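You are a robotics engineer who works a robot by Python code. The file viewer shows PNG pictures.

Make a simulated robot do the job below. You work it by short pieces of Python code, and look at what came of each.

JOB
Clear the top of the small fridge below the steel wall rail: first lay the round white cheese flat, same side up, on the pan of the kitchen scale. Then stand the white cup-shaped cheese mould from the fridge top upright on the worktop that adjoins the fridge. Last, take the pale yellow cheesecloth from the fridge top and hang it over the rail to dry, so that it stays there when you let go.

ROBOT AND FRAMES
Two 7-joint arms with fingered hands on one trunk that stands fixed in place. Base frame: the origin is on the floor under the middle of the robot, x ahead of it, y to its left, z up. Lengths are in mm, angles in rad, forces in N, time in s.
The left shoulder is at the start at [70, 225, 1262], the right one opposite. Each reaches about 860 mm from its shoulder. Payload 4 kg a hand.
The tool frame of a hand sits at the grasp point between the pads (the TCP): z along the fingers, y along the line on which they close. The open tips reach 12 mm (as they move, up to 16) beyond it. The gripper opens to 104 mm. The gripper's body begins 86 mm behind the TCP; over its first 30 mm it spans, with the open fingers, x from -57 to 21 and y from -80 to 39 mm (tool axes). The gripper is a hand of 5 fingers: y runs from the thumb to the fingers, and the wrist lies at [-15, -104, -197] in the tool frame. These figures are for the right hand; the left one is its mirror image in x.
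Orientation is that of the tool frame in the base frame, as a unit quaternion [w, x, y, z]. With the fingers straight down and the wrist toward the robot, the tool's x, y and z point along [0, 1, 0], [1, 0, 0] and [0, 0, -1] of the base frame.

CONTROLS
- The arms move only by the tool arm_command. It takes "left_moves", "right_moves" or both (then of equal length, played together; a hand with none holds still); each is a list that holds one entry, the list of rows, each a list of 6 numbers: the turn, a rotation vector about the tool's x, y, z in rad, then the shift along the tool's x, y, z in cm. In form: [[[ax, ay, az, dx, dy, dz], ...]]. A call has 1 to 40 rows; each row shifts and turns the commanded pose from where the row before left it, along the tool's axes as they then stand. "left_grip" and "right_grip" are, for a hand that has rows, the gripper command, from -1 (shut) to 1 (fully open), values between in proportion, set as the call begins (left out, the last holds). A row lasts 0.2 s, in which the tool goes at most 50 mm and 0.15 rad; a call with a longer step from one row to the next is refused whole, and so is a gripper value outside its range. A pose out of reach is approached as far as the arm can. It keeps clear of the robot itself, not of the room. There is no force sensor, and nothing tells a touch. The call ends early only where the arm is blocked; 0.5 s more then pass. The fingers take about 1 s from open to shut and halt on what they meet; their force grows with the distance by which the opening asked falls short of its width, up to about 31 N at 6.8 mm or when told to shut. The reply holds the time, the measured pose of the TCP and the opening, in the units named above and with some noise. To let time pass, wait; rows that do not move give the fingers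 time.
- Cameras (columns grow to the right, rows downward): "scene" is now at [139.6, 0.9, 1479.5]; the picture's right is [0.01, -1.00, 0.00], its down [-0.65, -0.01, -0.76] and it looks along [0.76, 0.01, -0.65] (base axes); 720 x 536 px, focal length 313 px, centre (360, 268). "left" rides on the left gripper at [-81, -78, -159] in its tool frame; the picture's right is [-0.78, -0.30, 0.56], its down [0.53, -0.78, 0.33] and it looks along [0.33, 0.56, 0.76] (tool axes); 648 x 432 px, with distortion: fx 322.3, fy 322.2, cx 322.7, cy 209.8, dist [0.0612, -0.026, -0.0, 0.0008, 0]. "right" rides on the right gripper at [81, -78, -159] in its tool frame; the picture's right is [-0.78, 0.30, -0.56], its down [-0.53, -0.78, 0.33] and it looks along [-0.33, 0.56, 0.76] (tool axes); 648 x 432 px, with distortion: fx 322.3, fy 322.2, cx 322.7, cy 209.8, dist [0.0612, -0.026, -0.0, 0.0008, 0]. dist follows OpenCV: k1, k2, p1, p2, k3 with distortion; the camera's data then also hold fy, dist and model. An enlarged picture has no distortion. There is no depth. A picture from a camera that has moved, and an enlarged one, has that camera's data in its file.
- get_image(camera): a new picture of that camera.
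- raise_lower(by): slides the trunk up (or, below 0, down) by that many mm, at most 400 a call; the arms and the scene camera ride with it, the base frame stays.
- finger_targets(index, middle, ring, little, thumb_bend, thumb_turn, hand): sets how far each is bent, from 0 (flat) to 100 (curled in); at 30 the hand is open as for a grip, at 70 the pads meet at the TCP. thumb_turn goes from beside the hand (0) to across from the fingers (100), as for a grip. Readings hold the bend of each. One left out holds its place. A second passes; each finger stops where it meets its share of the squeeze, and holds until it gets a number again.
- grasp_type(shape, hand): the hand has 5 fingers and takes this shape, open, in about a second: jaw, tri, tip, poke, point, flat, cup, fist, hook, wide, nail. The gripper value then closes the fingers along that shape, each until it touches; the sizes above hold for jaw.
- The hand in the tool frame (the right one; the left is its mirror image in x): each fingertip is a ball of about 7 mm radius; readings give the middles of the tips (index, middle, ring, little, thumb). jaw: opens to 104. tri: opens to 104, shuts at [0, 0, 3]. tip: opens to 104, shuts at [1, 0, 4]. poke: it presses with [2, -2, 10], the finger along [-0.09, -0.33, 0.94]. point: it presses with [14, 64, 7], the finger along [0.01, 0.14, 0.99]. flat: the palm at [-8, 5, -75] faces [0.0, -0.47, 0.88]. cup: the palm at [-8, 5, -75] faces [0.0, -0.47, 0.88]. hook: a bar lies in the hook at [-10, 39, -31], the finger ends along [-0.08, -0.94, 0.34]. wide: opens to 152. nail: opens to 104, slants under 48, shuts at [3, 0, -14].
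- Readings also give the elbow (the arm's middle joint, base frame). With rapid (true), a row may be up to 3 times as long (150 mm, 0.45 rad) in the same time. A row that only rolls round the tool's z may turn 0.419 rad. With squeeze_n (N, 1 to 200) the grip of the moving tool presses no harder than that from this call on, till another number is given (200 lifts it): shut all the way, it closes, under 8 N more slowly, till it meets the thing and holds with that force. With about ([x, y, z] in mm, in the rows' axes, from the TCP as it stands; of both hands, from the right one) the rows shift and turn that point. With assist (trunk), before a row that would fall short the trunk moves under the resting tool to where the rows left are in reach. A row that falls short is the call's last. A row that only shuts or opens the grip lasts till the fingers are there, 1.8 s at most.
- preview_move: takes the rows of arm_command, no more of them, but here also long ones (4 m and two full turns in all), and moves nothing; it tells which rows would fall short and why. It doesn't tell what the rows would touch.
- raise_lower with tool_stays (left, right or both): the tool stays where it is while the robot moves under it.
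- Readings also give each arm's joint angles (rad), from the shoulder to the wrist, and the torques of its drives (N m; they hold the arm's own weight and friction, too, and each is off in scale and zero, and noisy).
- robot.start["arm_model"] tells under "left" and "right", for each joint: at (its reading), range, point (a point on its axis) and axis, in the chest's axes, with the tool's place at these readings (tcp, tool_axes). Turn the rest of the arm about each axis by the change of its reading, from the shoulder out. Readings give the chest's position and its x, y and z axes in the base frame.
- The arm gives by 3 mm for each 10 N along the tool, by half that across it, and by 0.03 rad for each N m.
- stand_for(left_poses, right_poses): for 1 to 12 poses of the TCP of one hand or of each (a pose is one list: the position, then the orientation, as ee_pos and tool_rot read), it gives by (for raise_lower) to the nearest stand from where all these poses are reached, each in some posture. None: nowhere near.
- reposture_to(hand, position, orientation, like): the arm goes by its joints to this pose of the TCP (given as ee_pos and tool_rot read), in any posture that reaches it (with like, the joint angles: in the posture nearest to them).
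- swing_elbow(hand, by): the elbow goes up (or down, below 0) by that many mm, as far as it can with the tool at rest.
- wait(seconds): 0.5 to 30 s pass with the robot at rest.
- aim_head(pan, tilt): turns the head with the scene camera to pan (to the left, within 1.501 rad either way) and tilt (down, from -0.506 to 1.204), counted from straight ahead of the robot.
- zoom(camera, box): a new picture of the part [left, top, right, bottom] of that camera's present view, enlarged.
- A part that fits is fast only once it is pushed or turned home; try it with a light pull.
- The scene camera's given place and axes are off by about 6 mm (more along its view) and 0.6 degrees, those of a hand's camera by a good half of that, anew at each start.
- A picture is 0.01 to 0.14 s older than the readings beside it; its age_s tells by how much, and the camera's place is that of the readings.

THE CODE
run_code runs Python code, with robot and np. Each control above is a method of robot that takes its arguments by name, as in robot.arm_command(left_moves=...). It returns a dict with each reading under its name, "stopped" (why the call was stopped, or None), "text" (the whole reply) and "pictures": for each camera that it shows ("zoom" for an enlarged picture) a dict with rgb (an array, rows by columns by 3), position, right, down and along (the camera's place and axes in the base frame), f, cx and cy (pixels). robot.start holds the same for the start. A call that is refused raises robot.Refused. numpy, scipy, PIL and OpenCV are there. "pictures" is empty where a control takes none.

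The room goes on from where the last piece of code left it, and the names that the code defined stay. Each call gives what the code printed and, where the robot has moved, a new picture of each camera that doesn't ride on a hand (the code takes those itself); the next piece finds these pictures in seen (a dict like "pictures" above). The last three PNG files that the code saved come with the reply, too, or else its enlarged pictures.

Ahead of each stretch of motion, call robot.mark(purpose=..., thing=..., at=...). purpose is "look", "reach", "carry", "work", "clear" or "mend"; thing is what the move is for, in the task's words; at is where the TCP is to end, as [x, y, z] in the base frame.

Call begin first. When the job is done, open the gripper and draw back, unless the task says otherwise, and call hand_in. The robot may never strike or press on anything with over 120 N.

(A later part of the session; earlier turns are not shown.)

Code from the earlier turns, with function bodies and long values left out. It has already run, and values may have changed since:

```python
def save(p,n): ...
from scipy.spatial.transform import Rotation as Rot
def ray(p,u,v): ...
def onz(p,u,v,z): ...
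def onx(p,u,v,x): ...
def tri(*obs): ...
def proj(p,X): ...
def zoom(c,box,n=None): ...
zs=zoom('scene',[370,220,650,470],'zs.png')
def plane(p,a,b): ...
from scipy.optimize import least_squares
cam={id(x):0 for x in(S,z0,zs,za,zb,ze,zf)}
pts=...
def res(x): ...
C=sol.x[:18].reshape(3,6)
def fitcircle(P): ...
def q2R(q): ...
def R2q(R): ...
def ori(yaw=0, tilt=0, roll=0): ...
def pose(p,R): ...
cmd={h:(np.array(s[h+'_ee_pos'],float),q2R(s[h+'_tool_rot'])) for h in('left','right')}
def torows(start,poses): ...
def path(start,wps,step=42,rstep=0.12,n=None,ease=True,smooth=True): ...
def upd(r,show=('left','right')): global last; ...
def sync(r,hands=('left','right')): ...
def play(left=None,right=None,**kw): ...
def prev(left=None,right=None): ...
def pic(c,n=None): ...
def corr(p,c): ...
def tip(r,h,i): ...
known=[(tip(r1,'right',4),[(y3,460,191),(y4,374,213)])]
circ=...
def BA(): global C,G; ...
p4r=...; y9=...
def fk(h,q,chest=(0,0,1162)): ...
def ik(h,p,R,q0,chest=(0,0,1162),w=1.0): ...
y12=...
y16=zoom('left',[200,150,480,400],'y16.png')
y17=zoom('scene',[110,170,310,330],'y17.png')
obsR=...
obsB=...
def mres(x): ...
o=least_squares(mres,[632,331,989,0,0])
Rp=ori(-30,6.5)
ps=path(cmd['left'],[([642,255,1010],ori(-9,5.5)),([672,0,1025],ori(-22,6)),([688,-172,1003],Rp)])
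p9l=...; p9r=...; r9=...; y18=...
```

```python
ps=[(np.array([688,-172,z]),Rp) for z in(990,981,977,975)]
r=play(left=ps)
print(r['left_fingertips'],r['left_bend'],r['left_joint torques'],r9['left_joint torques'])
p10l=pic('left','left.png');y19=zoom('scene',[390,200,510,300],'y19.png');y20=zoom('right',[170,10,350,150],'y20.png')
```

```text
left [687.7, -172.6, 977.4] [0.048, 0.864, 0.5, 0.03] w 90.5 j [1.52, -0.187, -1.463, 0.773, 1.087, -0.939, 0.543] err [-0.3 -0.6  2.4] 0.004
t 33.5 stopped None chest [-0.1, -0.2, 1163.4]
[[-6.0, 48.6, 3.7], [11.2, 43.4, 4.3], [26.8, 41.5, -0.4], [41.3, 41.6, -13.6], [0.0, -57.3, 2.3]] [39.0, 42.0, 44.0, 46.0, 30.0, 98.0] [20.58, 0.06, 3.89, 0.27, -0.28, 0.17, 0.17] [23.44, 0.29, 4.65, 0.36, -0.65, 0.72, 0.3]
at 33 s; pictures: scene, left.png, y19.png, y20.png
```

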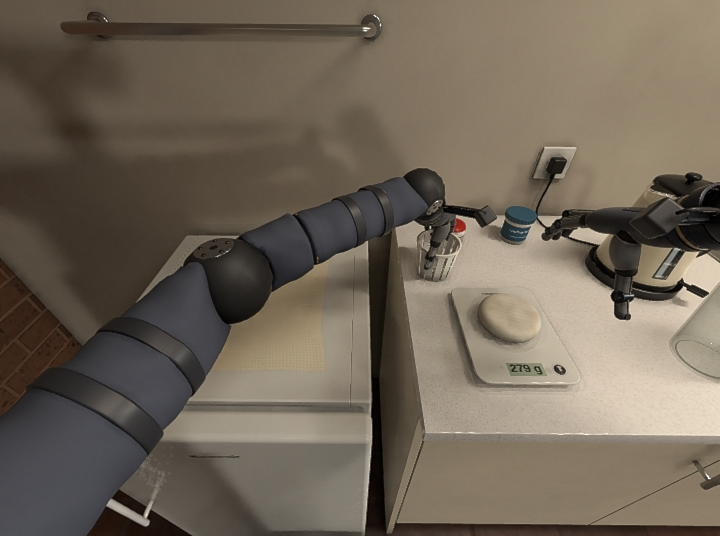

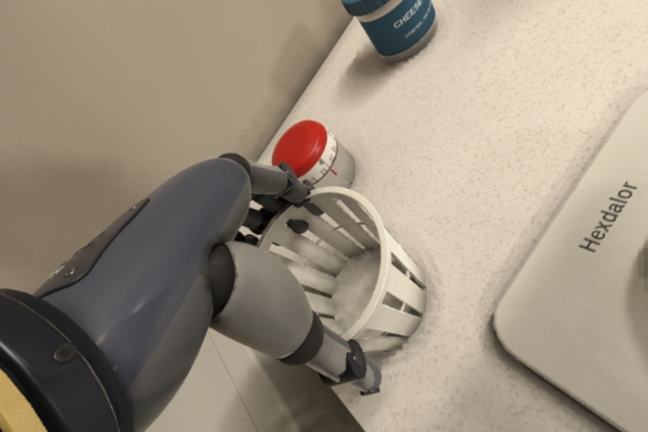

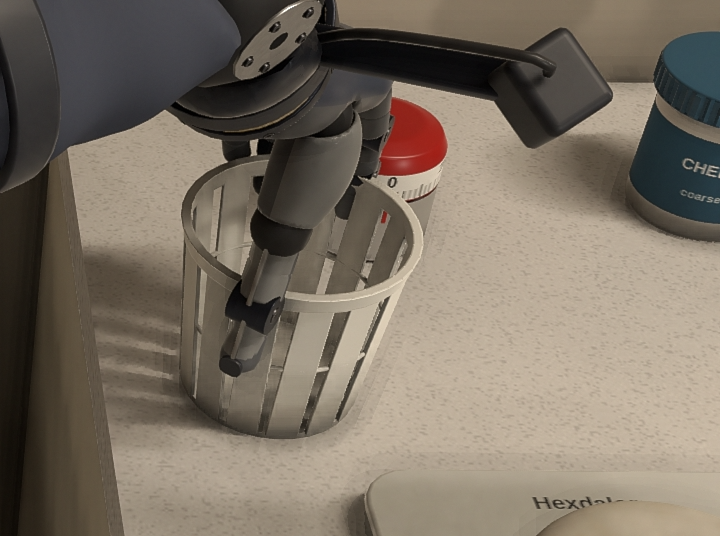

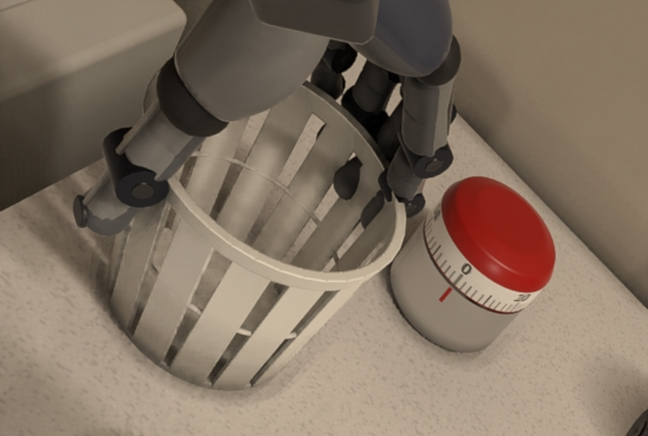

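```python
robot.mark(purpose='clear',thing='white cheese mould',at=[684,-168,1045])
r=play(left=[cmd['left']],left_grip=0.65)
print(r['left_fingertips'],r['left_bend'])
p11l=pic('left','left.png');y21=zoom('right',[170,10,350,150],'y21.png');y22=zoom('scene',[390,200,510,300],'y22.png')
```

```text
left [688.4, -172.5, 975.1] [0.048, 0.864, 0.5, 0.03] w 126.6 j [1.518, -0.185, -1.466, 0.773, 1.084, -0.937, 0.545] err [ 0.4 -0.5  0.1] 0.004
t 35.0 stopped None chest [0.8, -0.2, 1163.3]
[[-6.6, 70.1, -4.4], [10.3, 70.4, -3.6], [28.4, 70.0, -6.0], [43.5, 67.1, -25.4], [-0.1, -69.9, -3.7]] [24.0, 24.0, 23.0, 16.0, 1.0, 100.0]
at 35 s; pictures: scene, left.png, y21.png, y22.png
```

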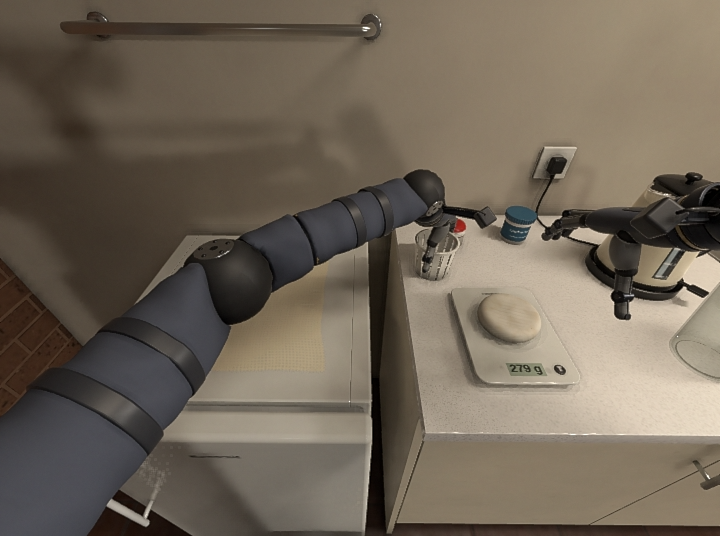

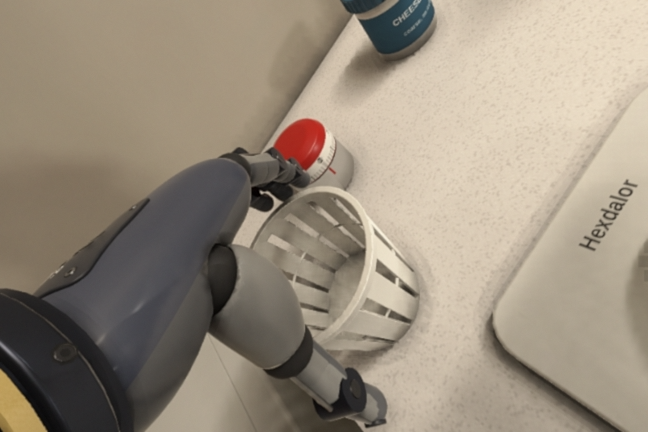

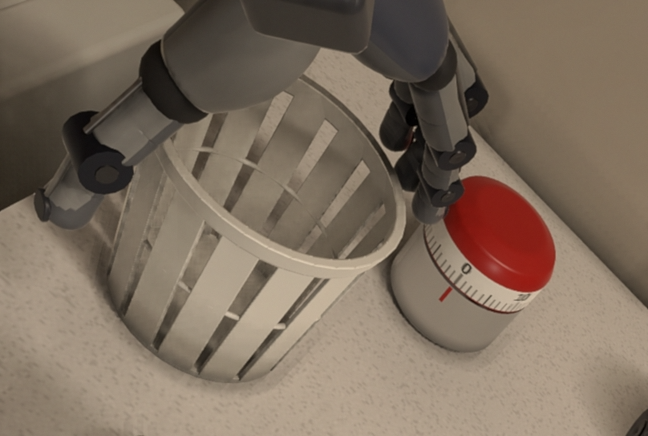

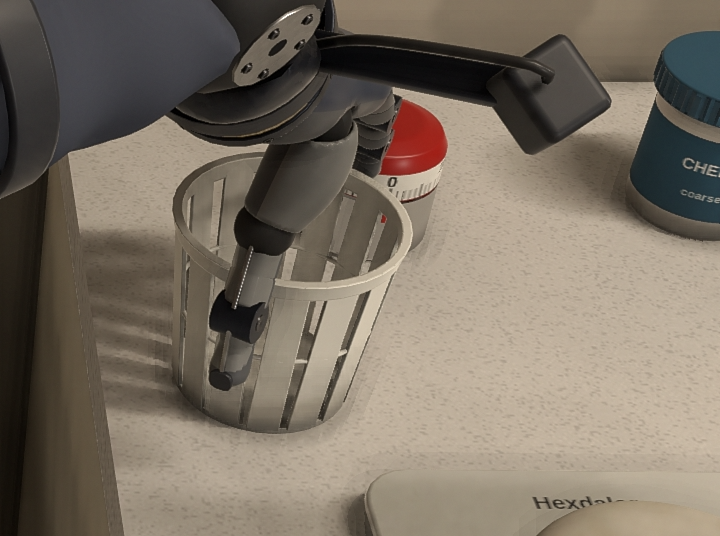

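```python
y12C=corr(y12,C[0])
for n,L in(('right edge',[(571,485),(572,440),(566,390),(565,350),(571,305),(576,240),(582,185)]),('near edge',[(82,497),(150,490),(220,481),(300,484),(400,481),(480,481),(571,485)]),('left edge',[(82,497),(110,443),(135,380),(158,325)])):
    print(n,[onz(y12C,u,v,851)[:2].round().tolist() for u,v in L])
top=(0,0,1445)
for h,y,yaw in(('right',25,15),('left',320,-3)):
  for z in(1580,1610,1640):
    for tilt in(50,60,70):
        out=[]
        for x in(850,860,870,880,890,900):
            q,e,er=ik(h,np.array([x,y,z]),ori(yaw,tilt),np.array([1.7,0.1,-1.5,0.5,1.1,-0.5,0.6]),top,w=0.3)
            out.append(f'{x}:{e:.0f}/{q[3]:.2f}')
        print(h,z,tilt,out)
```

```text
right edge [[462.0, 64.0], [499.0, 67.0], [545.0, 76.0], [585.0, 81.0], [636.0, 80.0], [719.0, 83.0], [803.0, 85.0]]
near edge [[450.0, 405.0], [455.0, 360.0], [463.0, 314.0], [461.0, 256.0], [464.0, 186.0], [465.0, 129.0], [462.0, 64.0]]
left edge [[450.0, 405.0], [493.0, 408.0], [551.0, 418.0], [609.0, 426.0]]
right 1580 50 ['850:0/0.54', '860:0/0.37', '870:4/0.12', '880:12/0.12', '890:21/0.12', '900:29/0.12']
right 1580 60 ['850:0/0.72', '860:0/0.62', '870:0/0.48', '880:0/0.21', '890:8/0.12', '900:18/0.12']
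right 1580 70 ['850:0/0.78', '860:0/0.69', '870:0/0.57', '880:0/0.40', '890:3/0.13', '900:13/0.12']
right 1610 50 ['850:0/0.36', '860:4/0.12', '870:12/0.12', '880:20/0.12', '890:28/0.12', '900:36/0.12']
right 1610 60 ['850:0/0.64', '860:0/0.51', '870:0/0.30', '880:6/0.12', '890:15/0.12', '900:24/0.12']
right 1610 70 ['850:0/0.72', '860:0/0.62', '870:0/0.48', '880:0/0.21', '890:9/0.13', '900:18/0.12']
right 1640 50 ['850:5/0.12', '860:13/0.12', '870:21/0.12', '880:29/0.12', '890:37/0.12', '900:45/0.12']
right 1640 60 ['850:0/0.51', '860:0/0.31', '870:6/0.12', '880:14/0.12', '890:23/0.12', '900:32/0.13']
right 1640 70 ['850:0/0.64', '860:0/0.51', '870:0/0.32', '880:6/0.13', '890:16/0.12', '900:25/0.12']
left 1580 50 ['850:0/0.81', '860:0/0.72', '870:0/0.61', '880:0/0.46', '890:0/0.13', '900:8/0.12']
left 1580 60 ['850:0/0.94', '860:0/0.86', '870:0/0.77', '880:0/0.67', '890:0/0.55', '900:0/0.37']
left 1580 70 ['850:0/0.99', '860:0/0.91', '870:0/0.83', '880:0/0.74', '890:0/0.63', '900:0/0.49']
left 1610 50 ['850:0/0.71', '860:0/0.61', '870:0/0.46', '880:0/0.15', '890:8/0.12', '900:16/0.12']
left 1610 60 ['850:0/0.87', '860:0/0.79', '870:0/0.69', '880:0/0.57', '890:0/0.41', '900:2/0.13']
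left 1610 70 ['850:0/0.94', '860:0/0.86', '870:0/0.77', '880:0/0.67', '890:0/0.55', '900:0/0.37']
left 1640 50 ['850:0/0.58', '860:0/0.43', '870:1/0.13', '880:9/0.12', '890:16/0.12', '900:24/0.12']
left 1640 60 ['850:0/0.79', '860:0/0.69', '870:0/0.58', '880:0/0.42', '890:2/0.13', '900:10/0.12']
left 1640 70 ['850:0/0.88', '860:0/0.79', '870:0/0.70', '880:0/0.58', '890:0/0.43', '900:2/0.13']
at 35 s; pictures: none, as the robot has not moved
```

```python
Rc=ori(3.5,0)
PL=np.array([518,386,0.]);PR=np.array([530,98,0.])
up=[(np.array([688,-172,990.]),Rp),(np.array([686,-170,1020.]),Rp),(np.array([680,-160,1045.]),Rp)]
n=17
pl=path(up[-1],[([640,-60,1055],ori(-24,6)),([545,290,1000],ori(-2,1)),(PL+[0,0,925],Rc)],n=n)
pr=path(cmd['right'],[([490,-190,1075],ori(9,4)),([524,40,990],ori(5,1)),(PR+[0,0,925],Rc)],n=n)
print(np.abs(np.linalg.norm(np.array(torows(up[-1],pl))[:,3:],axis=1)).max())
ok=prev(left=up+pl,right=[cmd['right']]*3+pr)
print([round(np.linalg.norm((a[0]+a[1].apply([-81,-78,-159]))-(b[0]+b[1].apply([81,-78,-159])))) for a,b in zip(pl,pr)])
if ok:
    r=play(left=up)
    robot.mark(purpose='reach',thing='cheesecloth',at=[530,98,861])
    r=play(left=pl,right=pr,left_grip=0.05,right_grip=0.05)
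    print(r['left_fingertips'],r['right_fingertips'])
    p12l=pic('left','left.png');p12r=pic('right','right.png');y23=zoom('scene',[90,200,400,430],'y23.png');r12=r
```

```text
3.946931377927082
every row is in reach
left fingertips at the last pose, as now bent (base frame): [[589.0, 384.0, 929.0], [588.0, 401.0, 928.0], [587.0, 418.0, 931.0], [583.0, 433.0, 951.0], [448.0, 382.0, 929.0]]
right fingertips at the last pose, as now bent (base frame): [[608.0, 108.0, 935.0], [610.0, 91.0, 934.0], [611.0, 76.0, 938.0], [607.0, 58.0, 958.0], [453.0, 93.0, 936.0]]
[192, 177, 163, 152, 143, 135, 127, 120, 115, 110, 108, 108, 109, 112, 117, 123, 126]
left [680.0, -159.3, 1044.3] [0.047, 0.864, 0.5, 0.03] w 125.1 j [1.665, -0.126, -1.489, 0.864, 1.216, -1.016, 0.562] err [ 0.   0.7 -0.7] 0.006
t 36.2 stopped None chest [0.9, -0.6, 1161.9]
left [518.3, 386.2, 924.2] [0.002, 0.686, 0.728, 0.002] w 78.8 j [1.461, 1.408, -1.585, 1.984, 1.051, -0.967, 0.805] err [ 0.3  0.2 -0.8] 0.006
right [530.0, 98.9, 925.2] [-0.002, 0.685, 0.729, 0.001] w 80.4 j [1.548, 0.079, -1.67, 1.627, 0.892, -1.44, 1.567] err [0.  0.9 0.2] 0.005
t 40.1 stopped None chest [-1.4, -0.7, 1162.6]
[[-5.9, 47.7, 4.3], [10.9, 47.2, 4.5], [27.2, 47.0, 0.1], [42.5, 47.9, -15.5], [0.3, -48.7, 3.2]] [[6.3, 46.5, 3.3], [-11.2, 47.1, 4.6], [-26.8, 48.2, 0.1], [-42.1, 45.7, -14.2], [0.0, -47.8, 3.4]]
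at 40 s; pictures: scene, left.png, right.png, y23.png
```

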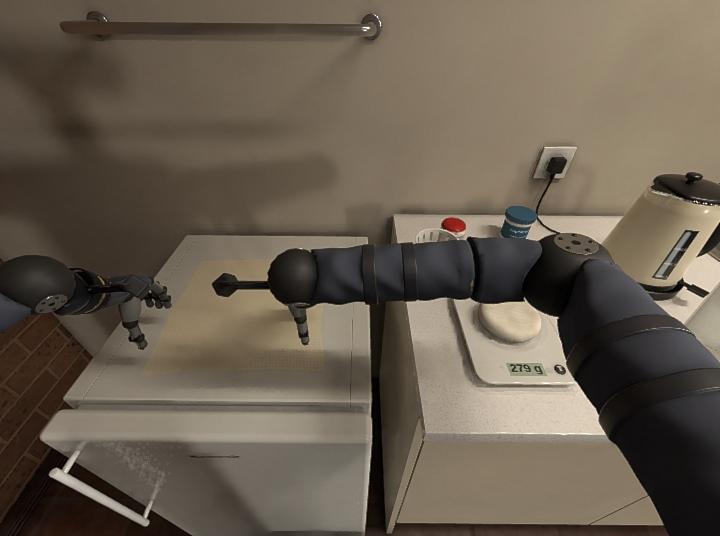

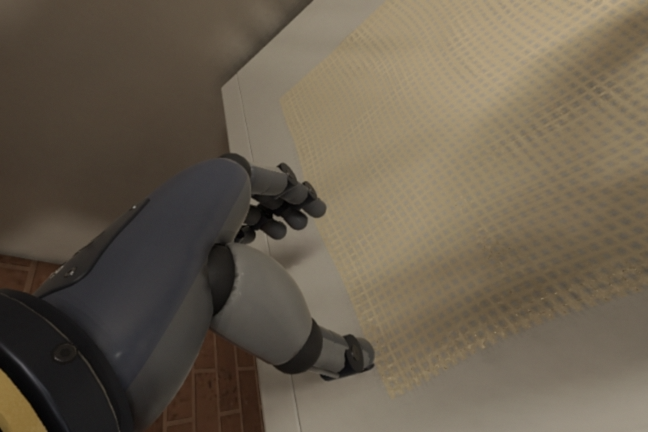

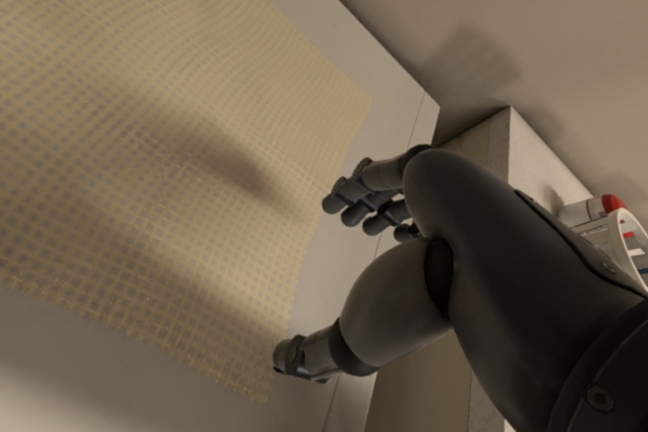

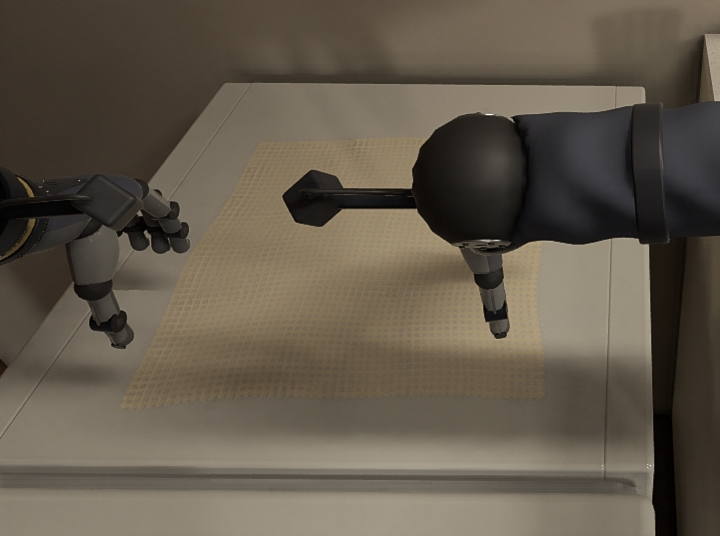

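```python
cam[id(p12l)]=1;cam[id(p12r)]=2;cam[id(y23)]=0
pts['cFL'][1].extend([(p12l,393,398),(y23,120,410)]);pts['cFR'][1].extend([(p12r,265,405),(y23,544,399)])
pts['cBL'][1].append((p12l,281,100));pts['cBR'][1].append((p12r,372,99));pts['fBL'][1].append((p12l,222,88));pts['fBR'][1].append((p12r,440,107));pts['wBL'][1].append((p12r,511,105))
known.append((tip(r12,'left',0),[(p12l,317,208),(y23,180,244)]));known.append((tip(r12,'right',0),[(p12r,331,205)]));known.append((tip(r12,'left',4),[(y23,123,337)]));known.append((tip(r12,'right',4),[(y23,499,327)]))
BA()
dz=np.array([0,0,-283.])
WL=[([600,380,1050],ori(2,15)),([680,355,1330+dz[2]+60],ori(0,35)),([760,322,1610+dz[2]],ori(-3,65)),([890,316,1612+dz[2]],ori(-3,70)),([890,316,1440+dz[2]],ori(-3,65)),([790,316,1400+dz[2]],ori(-3,60)),([785,316,1290+dz[2]],ori(-3,55))]
WR=[([600,98,1050],ori(6,15)),([680,73,1330+dz[2]+60],ori(10,35)),([760,40,1610+dz[2]],ori(14,65)),([868,32,1612+dz[2]],ori(15,70)),([875,32,1440+dz[2]],ori(15,65)),([790,32,1400+dz[2]],ori(15,60)),([785,32,1290+dz[2]],ori(15,55))]
prev(left=path(cmd['left'],WL,n=40),right=path(cmd['right'],WR,n=40))
```

```text
[[ 3.9966e+00 -2.5993e+00 -5.2098e+00 -1.1000e-03  5.7000e-03 -3.9000e-03]
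 [-4.2063e+00 -1.0901e+00 -5.0930e-01  4.0000e-04  2.4000e-03 -2.7000e-03]
 [-1.2214e+00 -7.7650e-01  6.9800e+00 -3.5000e-03 -5.0000e-04  1.2000e-03]] 63.30993291129482
fridge,worktop,scale,railx,railz,wall [ 848.1  908.2  926.5  838.  1349.5  951.6] [1.4 2.  1.6 2.7 1.3 3.2]
rim [632.8 330.9 934.1  47.8]
bot [634.8 332.2 848.5  39.6]
jar [ 839.3 -411.9  904.9   31.7]
tim [ 808.  -237.   910.4   29.5]
cBR [806.2  85.  850.7]
cFR [466.4  63.2 850.1]
cFL [450.1 404.5 850.2]
cBL [793.9 427.4 849.9]
fBR [916.1 -22.6 848. ]
fBL [914.4 520.6 847.9]
wBL [950.4 -99.  908.5]
wFL [ 331.  -101.   907.9]
T [ 425.8 -334.2  926.5]
logo [ 602.5 -277.6  926. ]
timer [ 814.6 -238.6  960.6]
blue [ 829.2 -406.5  986.2]
flange [ 947.2  539.4 1349.6]
corner [ 849.9  -18.1 1349. ]
flangeR [ 947.3  -19.2 1349.7]
disp [ 436.2 -249.4  926.9]
every row is in reach
left fingertips at the last pose, as now bent (base frame): [[815.0, 308.0, 1043.0], [816.0, 325.0, 1043.0], [814.0, 341.0, 1046.0], [803.0, 358.0, 1055.0], [760.0, 317.0, 966.0]]
right fingertips at the last pose, as now bent (base frame): [[814.0, 45.0, 1044.0], [818.0, 29.0, 1044.0], [819.0, 13.0, 1047.0], [811.0, -5.0, 1054.0], [762.0, 25.0, 967.0]]
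at 40 s; pictures: scene
```

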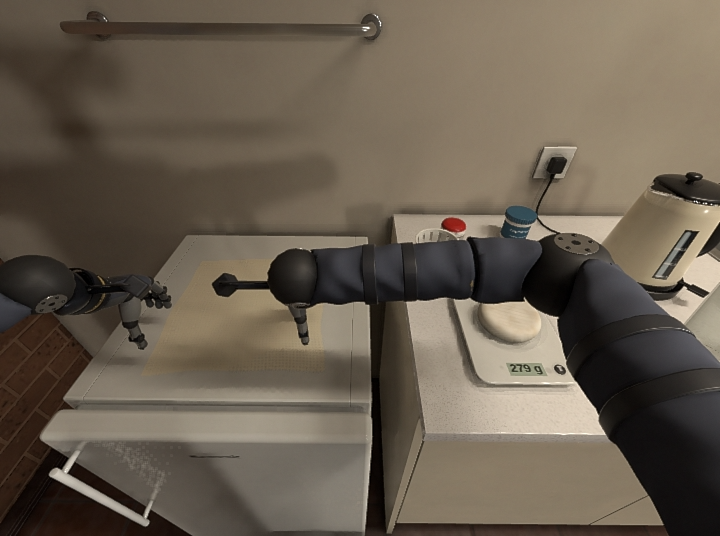

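```python
zs_=(905,882,868,862,859.5)
r=play(left=[(PL+[0,0,z],Rc) for z in zs_],right=[(PR+[0,0,z],Rc) for z in zs_])
for h in('left','right'):print(h,r[h+'_fingertips'],r[h+'_bend'],r[h+'_joint torques'],r12[h+'_joint torques'])
p13l=pic('left','left.png');p13r=pic('right','right.png');y24=zoom('scene',[120,240,360,420],'y24.png');r13=r
```

```text
left [519.1, 385.9, 861.1] [0.003, 0.686, 0.728, 0.003] w 78.8 j [1.379, 1.365, -1.693, 1.932, 0.895, -0.822, 0.92] err [ 1.1 -0.1  1.6] 0.009
right [531.1, 97.0, 861.9] [0.0, 0.685, 0.728, 0.003] w 80.4 j [1.461, 0.065, -1.77, 1.583, 0.791, -1.351, 1.625] err [ 1.1 -1.   2.4] 0.006
t 41.6 stopped None chest [-0.1, 0.8, 1164.1]
left [[-5.9, 47.7, 4.3], [11.1, 47.8, 2.6], [27.2, 47.0, 0.1], [42.5, 47.9, -15.5], [0.3, -48.7, 3.2]] [40.0, 39.0, 39.0, 39.0, 40.0, 99.0] [8.61, 2.0, 4.57, 0.36, -0.1, -0.17, 0.26] [11.92, 0.99, 7.99, 0.0, -0.78, 0.35, 0.29]
right [[6.3, 46.5, 3.3], [-11.2, 47.1, 4.6], [-26.8, 48.2, 0.1], [-42.1, 45.7, -14.2], [0.0, -47.8, 3.4]] [39.0, 39.0, 39.0, 42.0, 39.0, 98.0] [15.21, 0.81, 5.27, 0.79, -0.51, -0.22, 0.12] [15.9, 0.86, 6.4, 0.45, -0.89, 0.08, 0.13]
at 42 s; pictures: scene, left.png, right.png, y24.png
```

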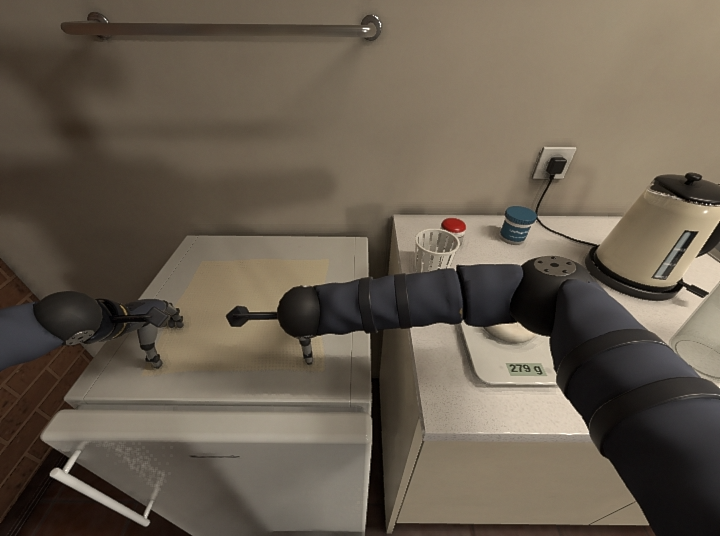

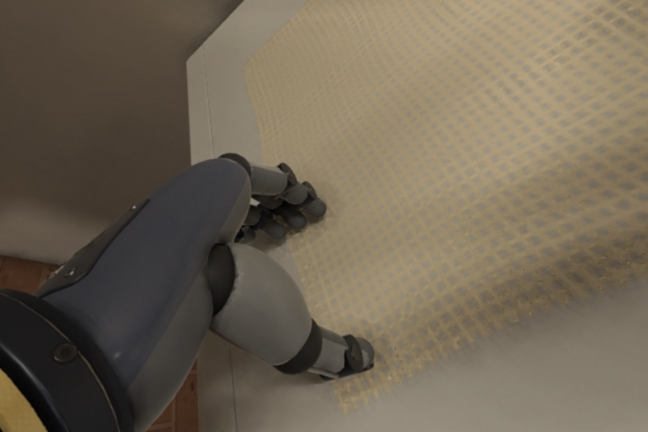

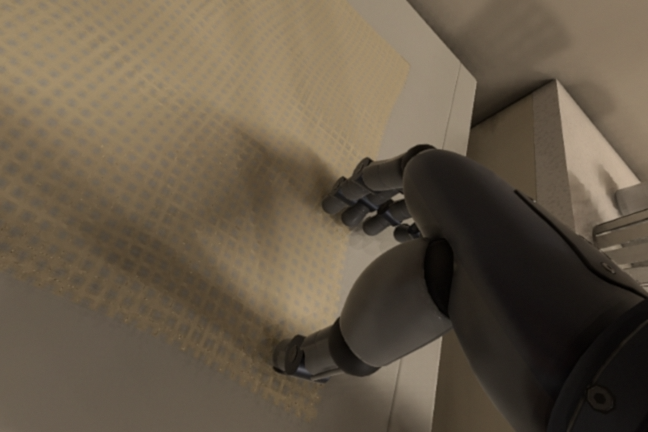

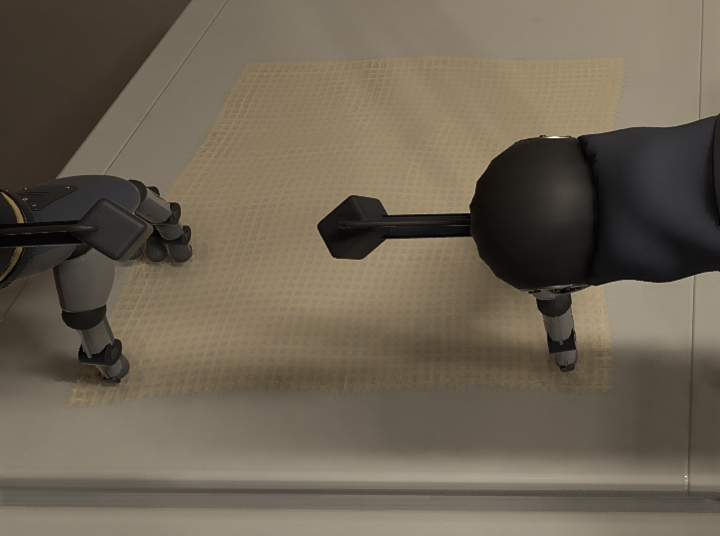

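```python
r=play(left=[cmd['left']],right=[cmd['right']],left_grip=-1,right_grip=-1,squeeze_n=25)
for h in('left','right'):print(h,r[h+'_fingertips'],r[h+'_bend'],r[h+'_joint torques'])
p14l=pic('left','left.png');p14r=pic('right','right.png');y25=zoom('scene',[120,240,360,420],'y25.png');r14=r
```

```text
left [519.2, 386.0, 861.9] [0.002, 0.686, 0.728, 0.002] w 65.8 j [1.379, 1.365, -1.693, 1.934, 0.897, -0.824, 0.918] err [1.2 0.  2.4] 0.006
right [530.2, 97.0, 862.4] [0.0, 0.685, 0.728, 0.002] w 67.3 j [1.461, 0.065, -1.77, 1.583, 0.792, -1.353, 1.625] err [ 0.2 -1.   2.9] 0.004
t 42.3 stopped None chest [-0.2, 0.7, 1163.9]
left [[-5.0, 36.6, 4.2], [10.6, 40.9, 2.7], [26.4, 38.7, 0.2], [42.6, 40.6, -12.1], [0.1, -43.3, 3.1]] [47.0, 44.0, 46.0, 47.0, 44.0, 99.0] [8.86, 1.47, 4.53, -0.42, -0.18, -0.15, 0.1]
right [[6.1, 39.3, 3.6], [-11.1, 40.9, 3.5], [-26.4, 40.0, 0.0], [-41.3, 33.4, -12.4], [1.1, -41.9, 3.2]] [46.0, 44.0, 45.0, 52.0, 43.0, 99.0] [14.78, -0.18, 5.69, 0.25, -0.41, -0.08, 0.03]
at 43 s; pictures: scene, left.png, right.png, y25.png
```

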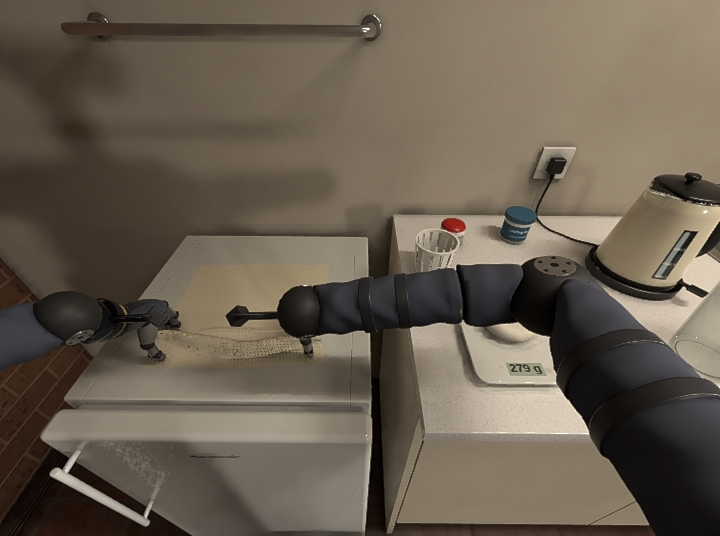

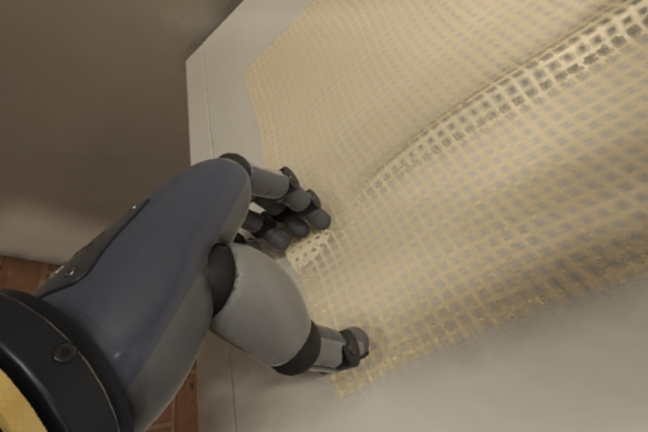

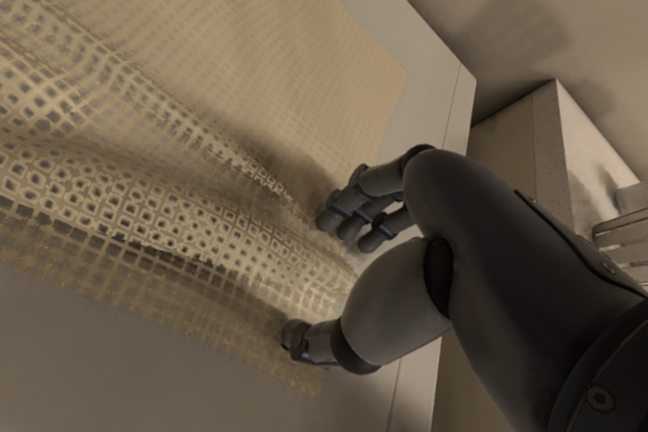

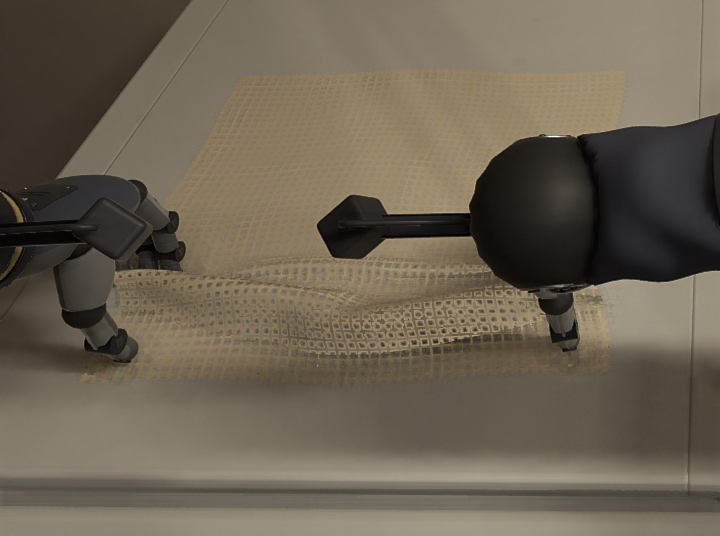

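```python
r=play(left=[cmd['left']]*5,right=[cmd['right']]*5)
for h in('left','right'):print(h,r[h+'_fingertips'],r[h+'_bend'],r[h+'_joint torques'])
p14l=pic('left','left.png');p14r=pic('right','right.png');y25=zoom('scene',[120,240,360,420],'y25.png');r14=r
```

```text
left [518.7, 383.8, 862.2] [0.002, 0.687, 0.727, 0.002] w 0.0 j [1.381, 1.365, -1.691, 1.934, 0.899, -0.826, 0.918] err [ 0.7 -2.2  2.7] 0.007
right [529.8, 96.9, 863.2] [-0.002, 0.686, 0.728, 0.001] w 0.2 j [1.461, 0.065, -1.766, 1.583, 0.798, -1.353, 1.623] err [-0.2 -1.1  3.7] 0.005
t 47.1 stopped None chest [-1.5, -0.3, 1163.6]
left [[-7.1, 3.1, 4.3], [10.8, 2.9, 3.7], [27.1, 0.3, -0.3], [43.3, 2.1, -12.3], [1.8, -7.8, 3.2]] [69.0, 71.0, 72.0, 72.0, 70.0, 100.0] [8.14, 2.17, 4.38, -0.64, -0.52, -0.28, 0.13]
right [[7.6, 4.2, 5.0], [-11.1, 3.7, 3.9], [-27.7, -0.9, 1.2], [-43.0, 1.8, -12.3], [-0.1, -7.0, 4.2]] [68.0, 71.0, 72.0, 72.0, 70.0, 100.0] [14.54, 0.53, 5.15, 0.33, -0.51, -0.16, 0.04]
at 47 s; pictures: scene, left.png, right.png, y25.png
```

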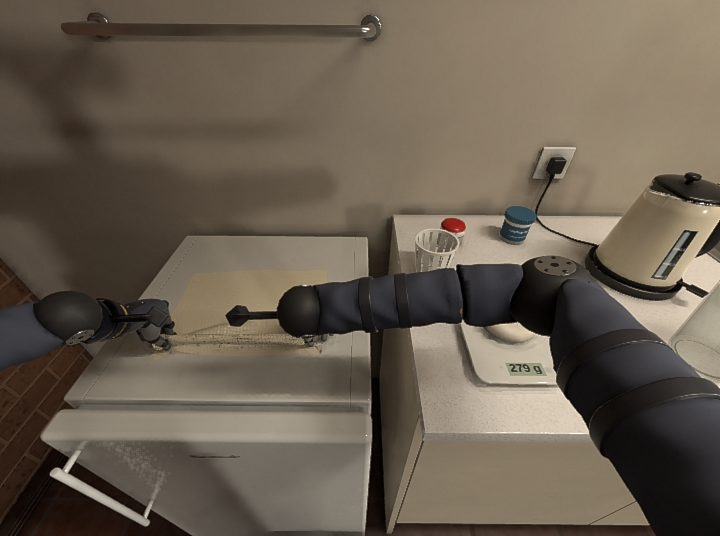

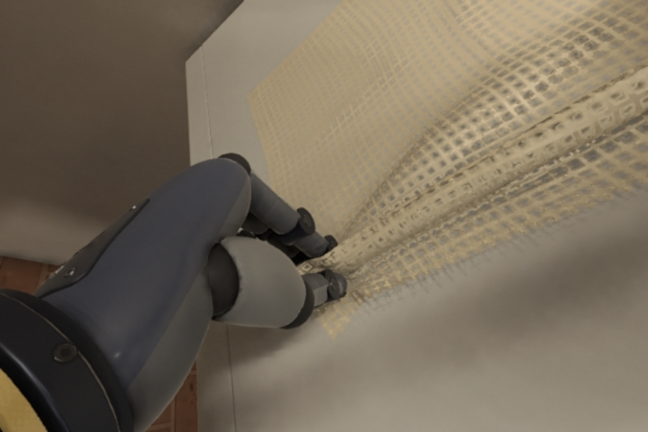

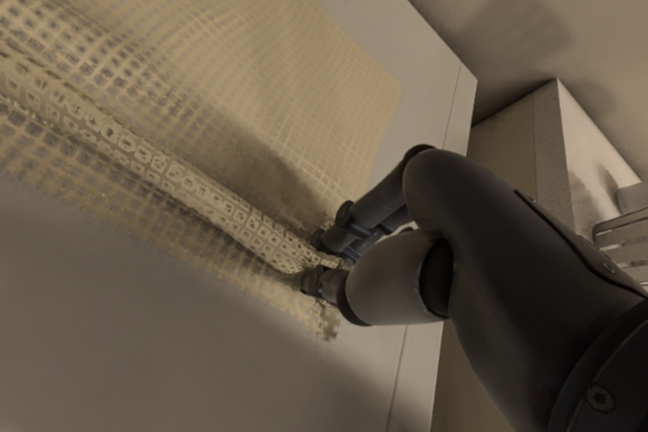

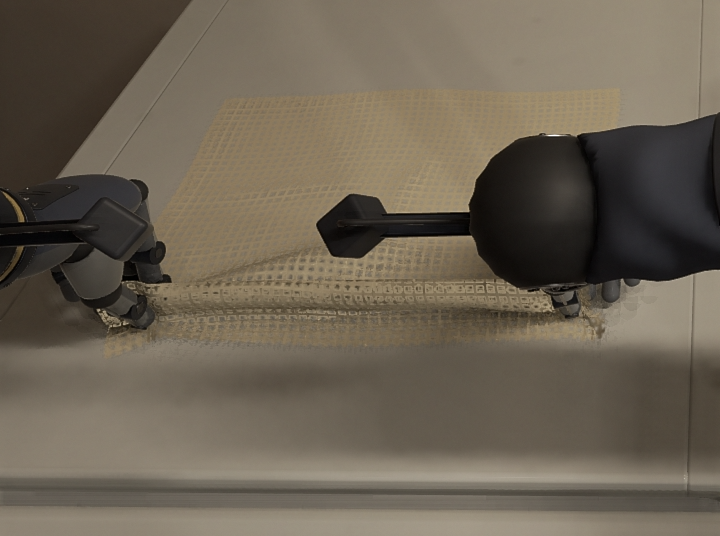

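```python
robot.mark(purpose='carry',thing='cheesecloth',at=[868,32,1612])
pl=[(PL+d,ori(3.5-k*.4,k*1.5)) for k,d in enumerate(([0,-1,868],[2,-2,885],[8,-4,912],[18,-6,945]))]
pr=[(PR+d,ori(3.5+k*.4,k*1.5)) for k,d in enumerate(([0,0,868],[2,1,885],[7,1,912],[16,1,945]))]
r=play(left=pl,right=pr)
p15l=pic('left','left.png');p15r=pic('right','right.png');y26=zoom('scene',[100,220,370,420],'y26.png');r15=r
```

```text
left [538.8, 381.3, 945.4] [0.029, 0.694, 0.719, 0.027] w 0.0 j [1.51, 1.388, -1.597, 1.974, 1.025, -0.935, 0.813] err [2.8 1.3 0.4] 0.007
right [550.2, 96.2, 945.8] [0.027, 0.676, 0.736, 0.028] w 0.2 j [1.592, 0.091, -1.681, 1.63, 0.855, -1.412, 1.555] err [ 4.2 -2.8  0.8] 0.003
t 48.5 stopped None chest [0.3, 0.7, 1163.9]
at 49 s; pictures: scene, left.png, right.png, y26.png
```

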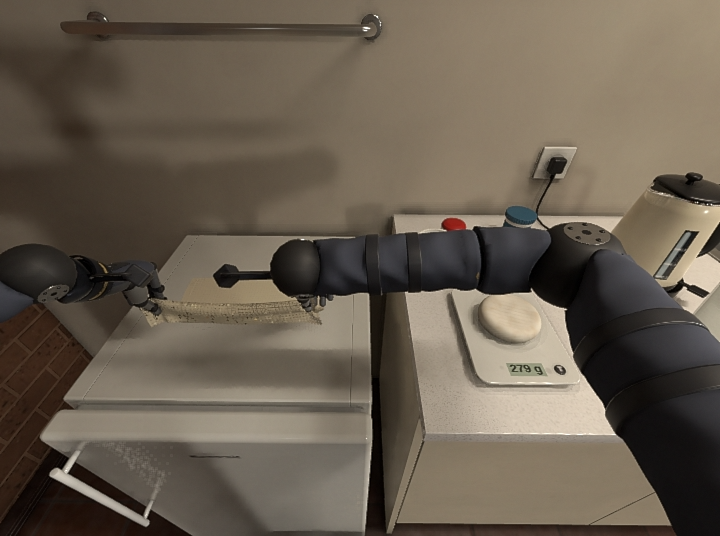

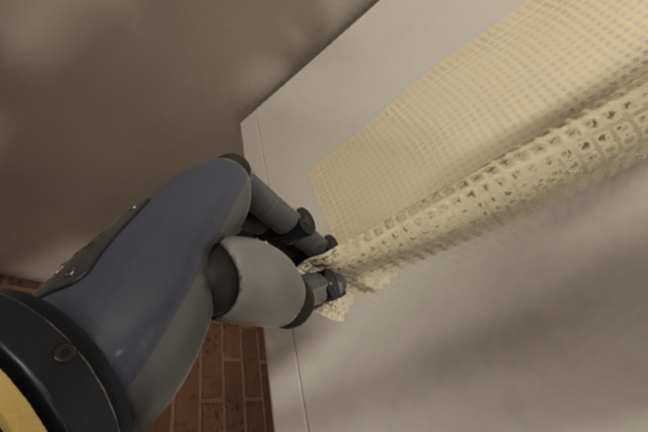

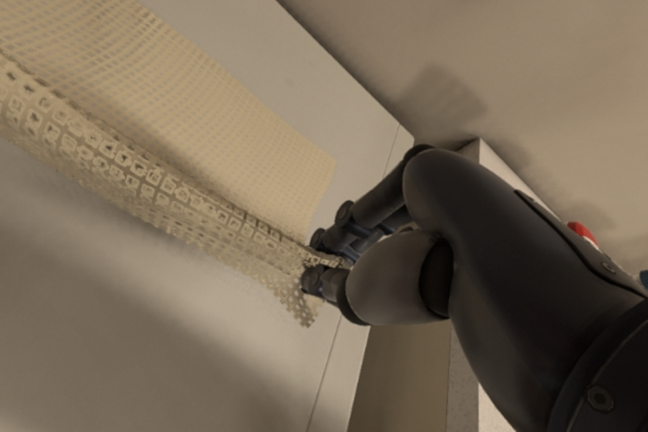

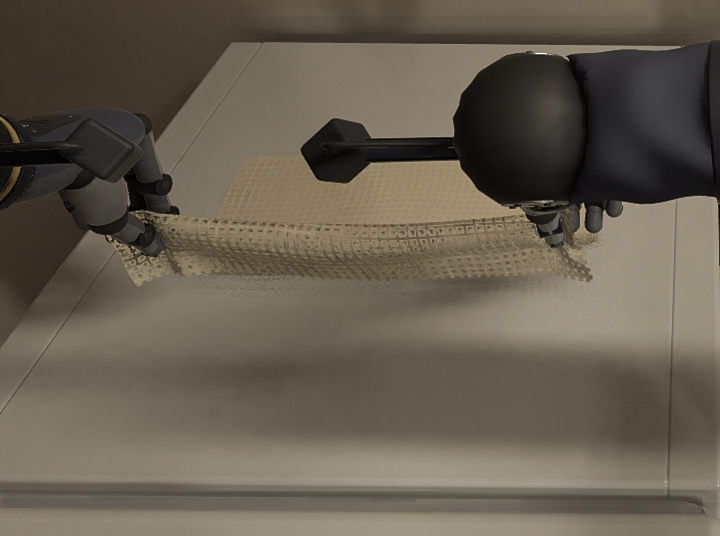

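```python
WL=[([600,368,1080],ori(1,20)),([690,338,1220],ori(-1,45)),([755,316,1325],ori(-3,65))]
WR=[([605,87,1080],ori(8,20)),([688,57,1220],ori(12,45)),([745,35,1325],ori(14,65))]
pl=path(cmd['left'],WL,n=13);pr=path(cmd['right'],WR,n=13)
print([round(np.linalg.norm(a[0]-b[0])) for a,b in zip(pl,pr)])
if prev(left=pl,right=pr):
    r=play(left=pl,right=pr)
    print(r['trunk travel left (down, up)'])
    z_before=r['chest position'][2]
    p16l=pic('left','left.png');p16r=pic('right','right.png');r16=r
```

```text
[281, 281, 281, 281, 281, 281, 281, 281, 281, 281, 281, 281, 281]
every row is in reach
left fingertips at the last pose, as now bent (base frame): [[759.0, 309.0, 1326.0], [760.0, 327.0, 1326.0], [756.0, 343.0, 1324.0], [747.0, 360.0, 1332.0], [755.0, 317.0, 1317.0]]
right fingertips at the last pose, as now bent (base frame): [[750.0, 43.0, 1328.0], [752.0, 25.0, 1327.0], [753.0, 7.0, 1325.0], [746.0, -10.0, 1333.0], [746.0, 34.0, 1318.0]]
left [754.7, 316.3, 1325.5] [0.389, 0.613, 0.579, 0.369] w 0.0 j [1.67, 0.927, -1.251, 1.475, 0.323, -0.518, 1.112] err [-0.3  0.3  0.5] 0.004
right [747.1, 33.7, 1323.6] [0.331, 0.521, 0.663, 0.423] w 0.2 j [1.848, 0.284, -1.522, 1.363, 0.11, -0.85, 1.524] err [ 2.1 -1.3 -1.4] 0.005
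t 52.3 stopped None chest [0.8, -0.7, 1163.7]
[-657.0, 283.0]
at 53 s; pictures: scene, left.png, right.png
```

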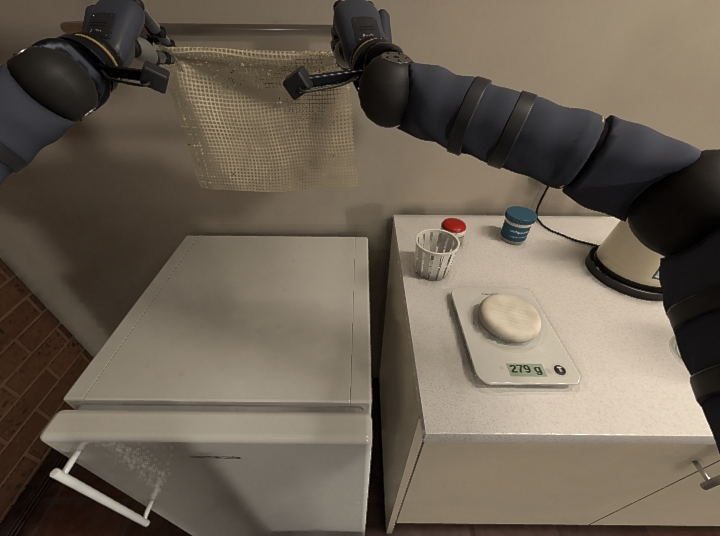

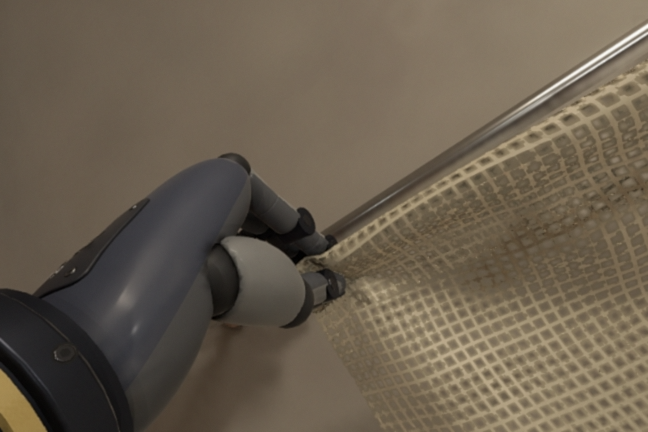

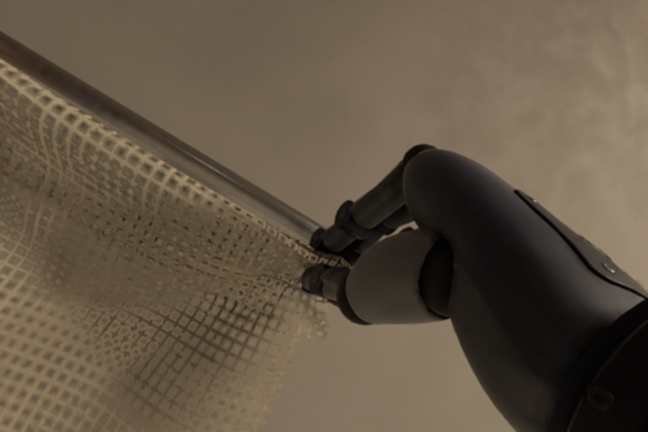

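```python
S2=corr(pic('scene'),C[0])
for x in(745,760,775):print([onx(S2,u,v,x).round().tolist() for u,v in((202,188),(270,192),(320,188),(359,186))])
r=robot.raise_lower(by=280)
for h in('left','right'):cmd[h]=(cmd[h][0]+[0,0,280],cmd[h][1])
upd(r);print(r['trunk travel left (down, up)'])
p17l=pic('left','left.png');p17r=pic('right','right.png');r17=r;S3=pic('scene')
```

```text
[[745.0, 332.0, 1089.0], [745.0, 190.0, 1081.0], [745.0, 83.0, 1091.0], [745.0, 2.0, 1097.0]]
[[760.0, 340.0, 1081.0], [760.0, 195.0, 1073.0], [760.0, 86.0, 1084.0], [760.0, 2.0, 1089.0]]
[[775.0, 348.0, 1074.0], [775.0, 200.0, 1066.0], [775.0, 88.0, 1077.0], [775.0, 2.0, 1082.0]]
left [756.3, 316.3, 1605.0] [0.388, 0.613, 0.58, 0.37] w 0.0 j [1.677, 0.927, -1.257, 1.471, 0.325, -0.52, 1.114] err [1.3 0.3 0. ] 0.004
right [747.3, 31.9, 1603.3] [0.33, 0.521, 0.663, 0.424] w 0.2 j [1.862, 0.284, -1.543, 1.361, 0.115, -0.848, 1.541] err [ 2.3 -3.1 -1.7] 0.005
t 58.9 stopped None chest [0.3, -0.3, 1442.5]
[-937.0, 3.0]
at 60 s; pictures: scene, left.png, right.png
```

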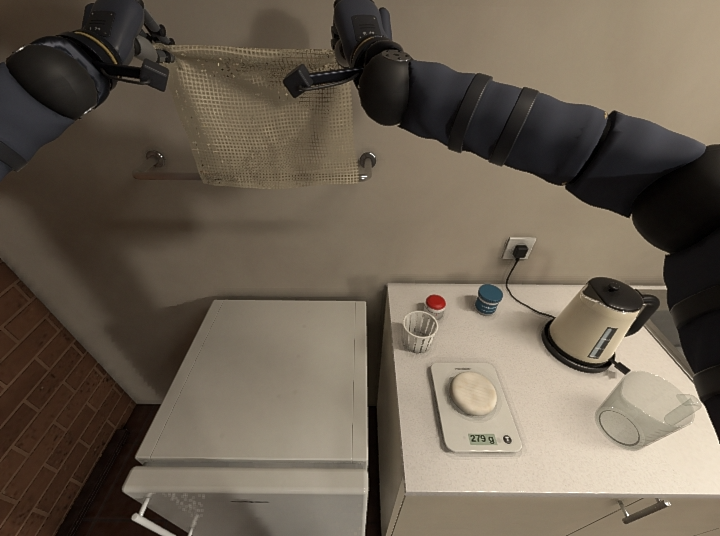

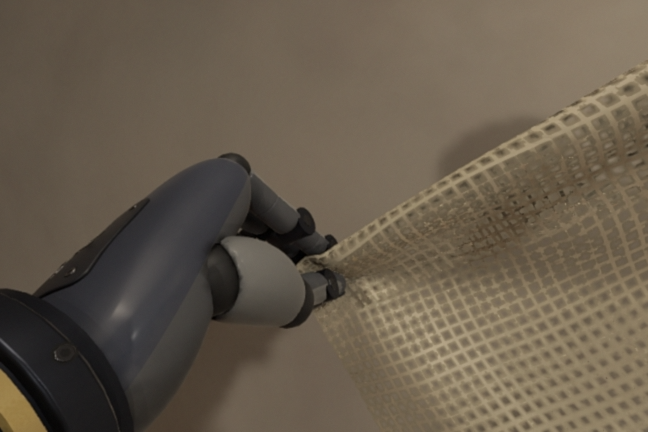

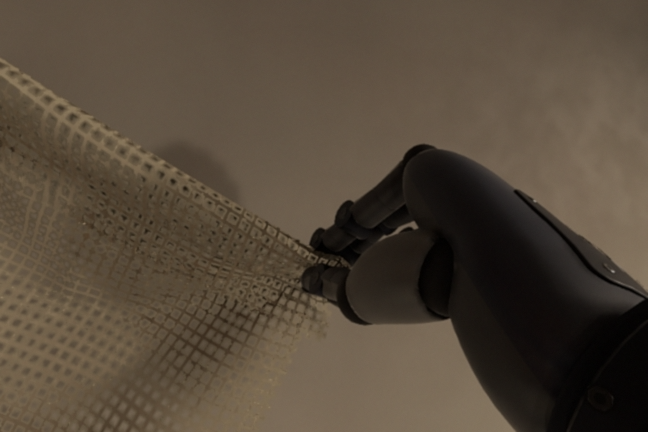

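```python
WL=[([800,316,1627],ori(-3,67)),([892,314,1625],ori(-3,71))]
WR=[([785,35,1626],ori(14,68)),([868,34,1620],ori(14,72))]
pl=path(cmd['left'],WL,n=7);pr=path(cmd['right'],WR,n=7)
print([round(np.linalg.norm(a[0]-b[0])) for a,b in zip(pl,pr)])
if prev(left=pl,right=pr):
    r=play(left=pl,right=pr)
    p18l=pic('left','left.png');p18r=pic('right','right.png');r18=r;y27=zoom('scene',[120,10,420,233],'y27.png')
```

```text
[281, 281, 281, 281, 281, 281, 281]
every row is in reach
left fingertips at the last pose, as now bent (base frame): [[896.0, 306.0, 1627.0], [897.0, 324.0, 1627.0], [893.0, 340.0, 1624.0], [883.0, 357.0, 1631.0], [892.0, 314.0, 1618.0]]
right fingertips at the last pose, as now bent (base frame): [[874.0, 40.0, 1622.0], [876.0, 22.0, 1621.0], [877.0, 5.0, 1618.0], [869.0, -13.0, 1625.0], [870.0, 32.0, 1612.0]]
left [889.9, 314.0, 1625.8] [0.42, 0.59, 0.561, 0.401] w 0.0 j [1.731, 0.414, -1.225, 0.506, 0.239, -0.019, 1.03] err [-2.1  0.   0.8] 0.004
right [867.7, 32.8, 1618.5] [0.363, 0.498, 0.636, 0.464] w 0.2 j [1.765, -0.101, -1.405, 0.421, -0.44, -0.293, 1.876] err [-0.3 -1.2 -1.5] 0.004
t 65.4 stopped None chest [-0.5, 0.5, 1442.5]
at 66 s; pictures: scene, left.png, right.png, y27.png
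```

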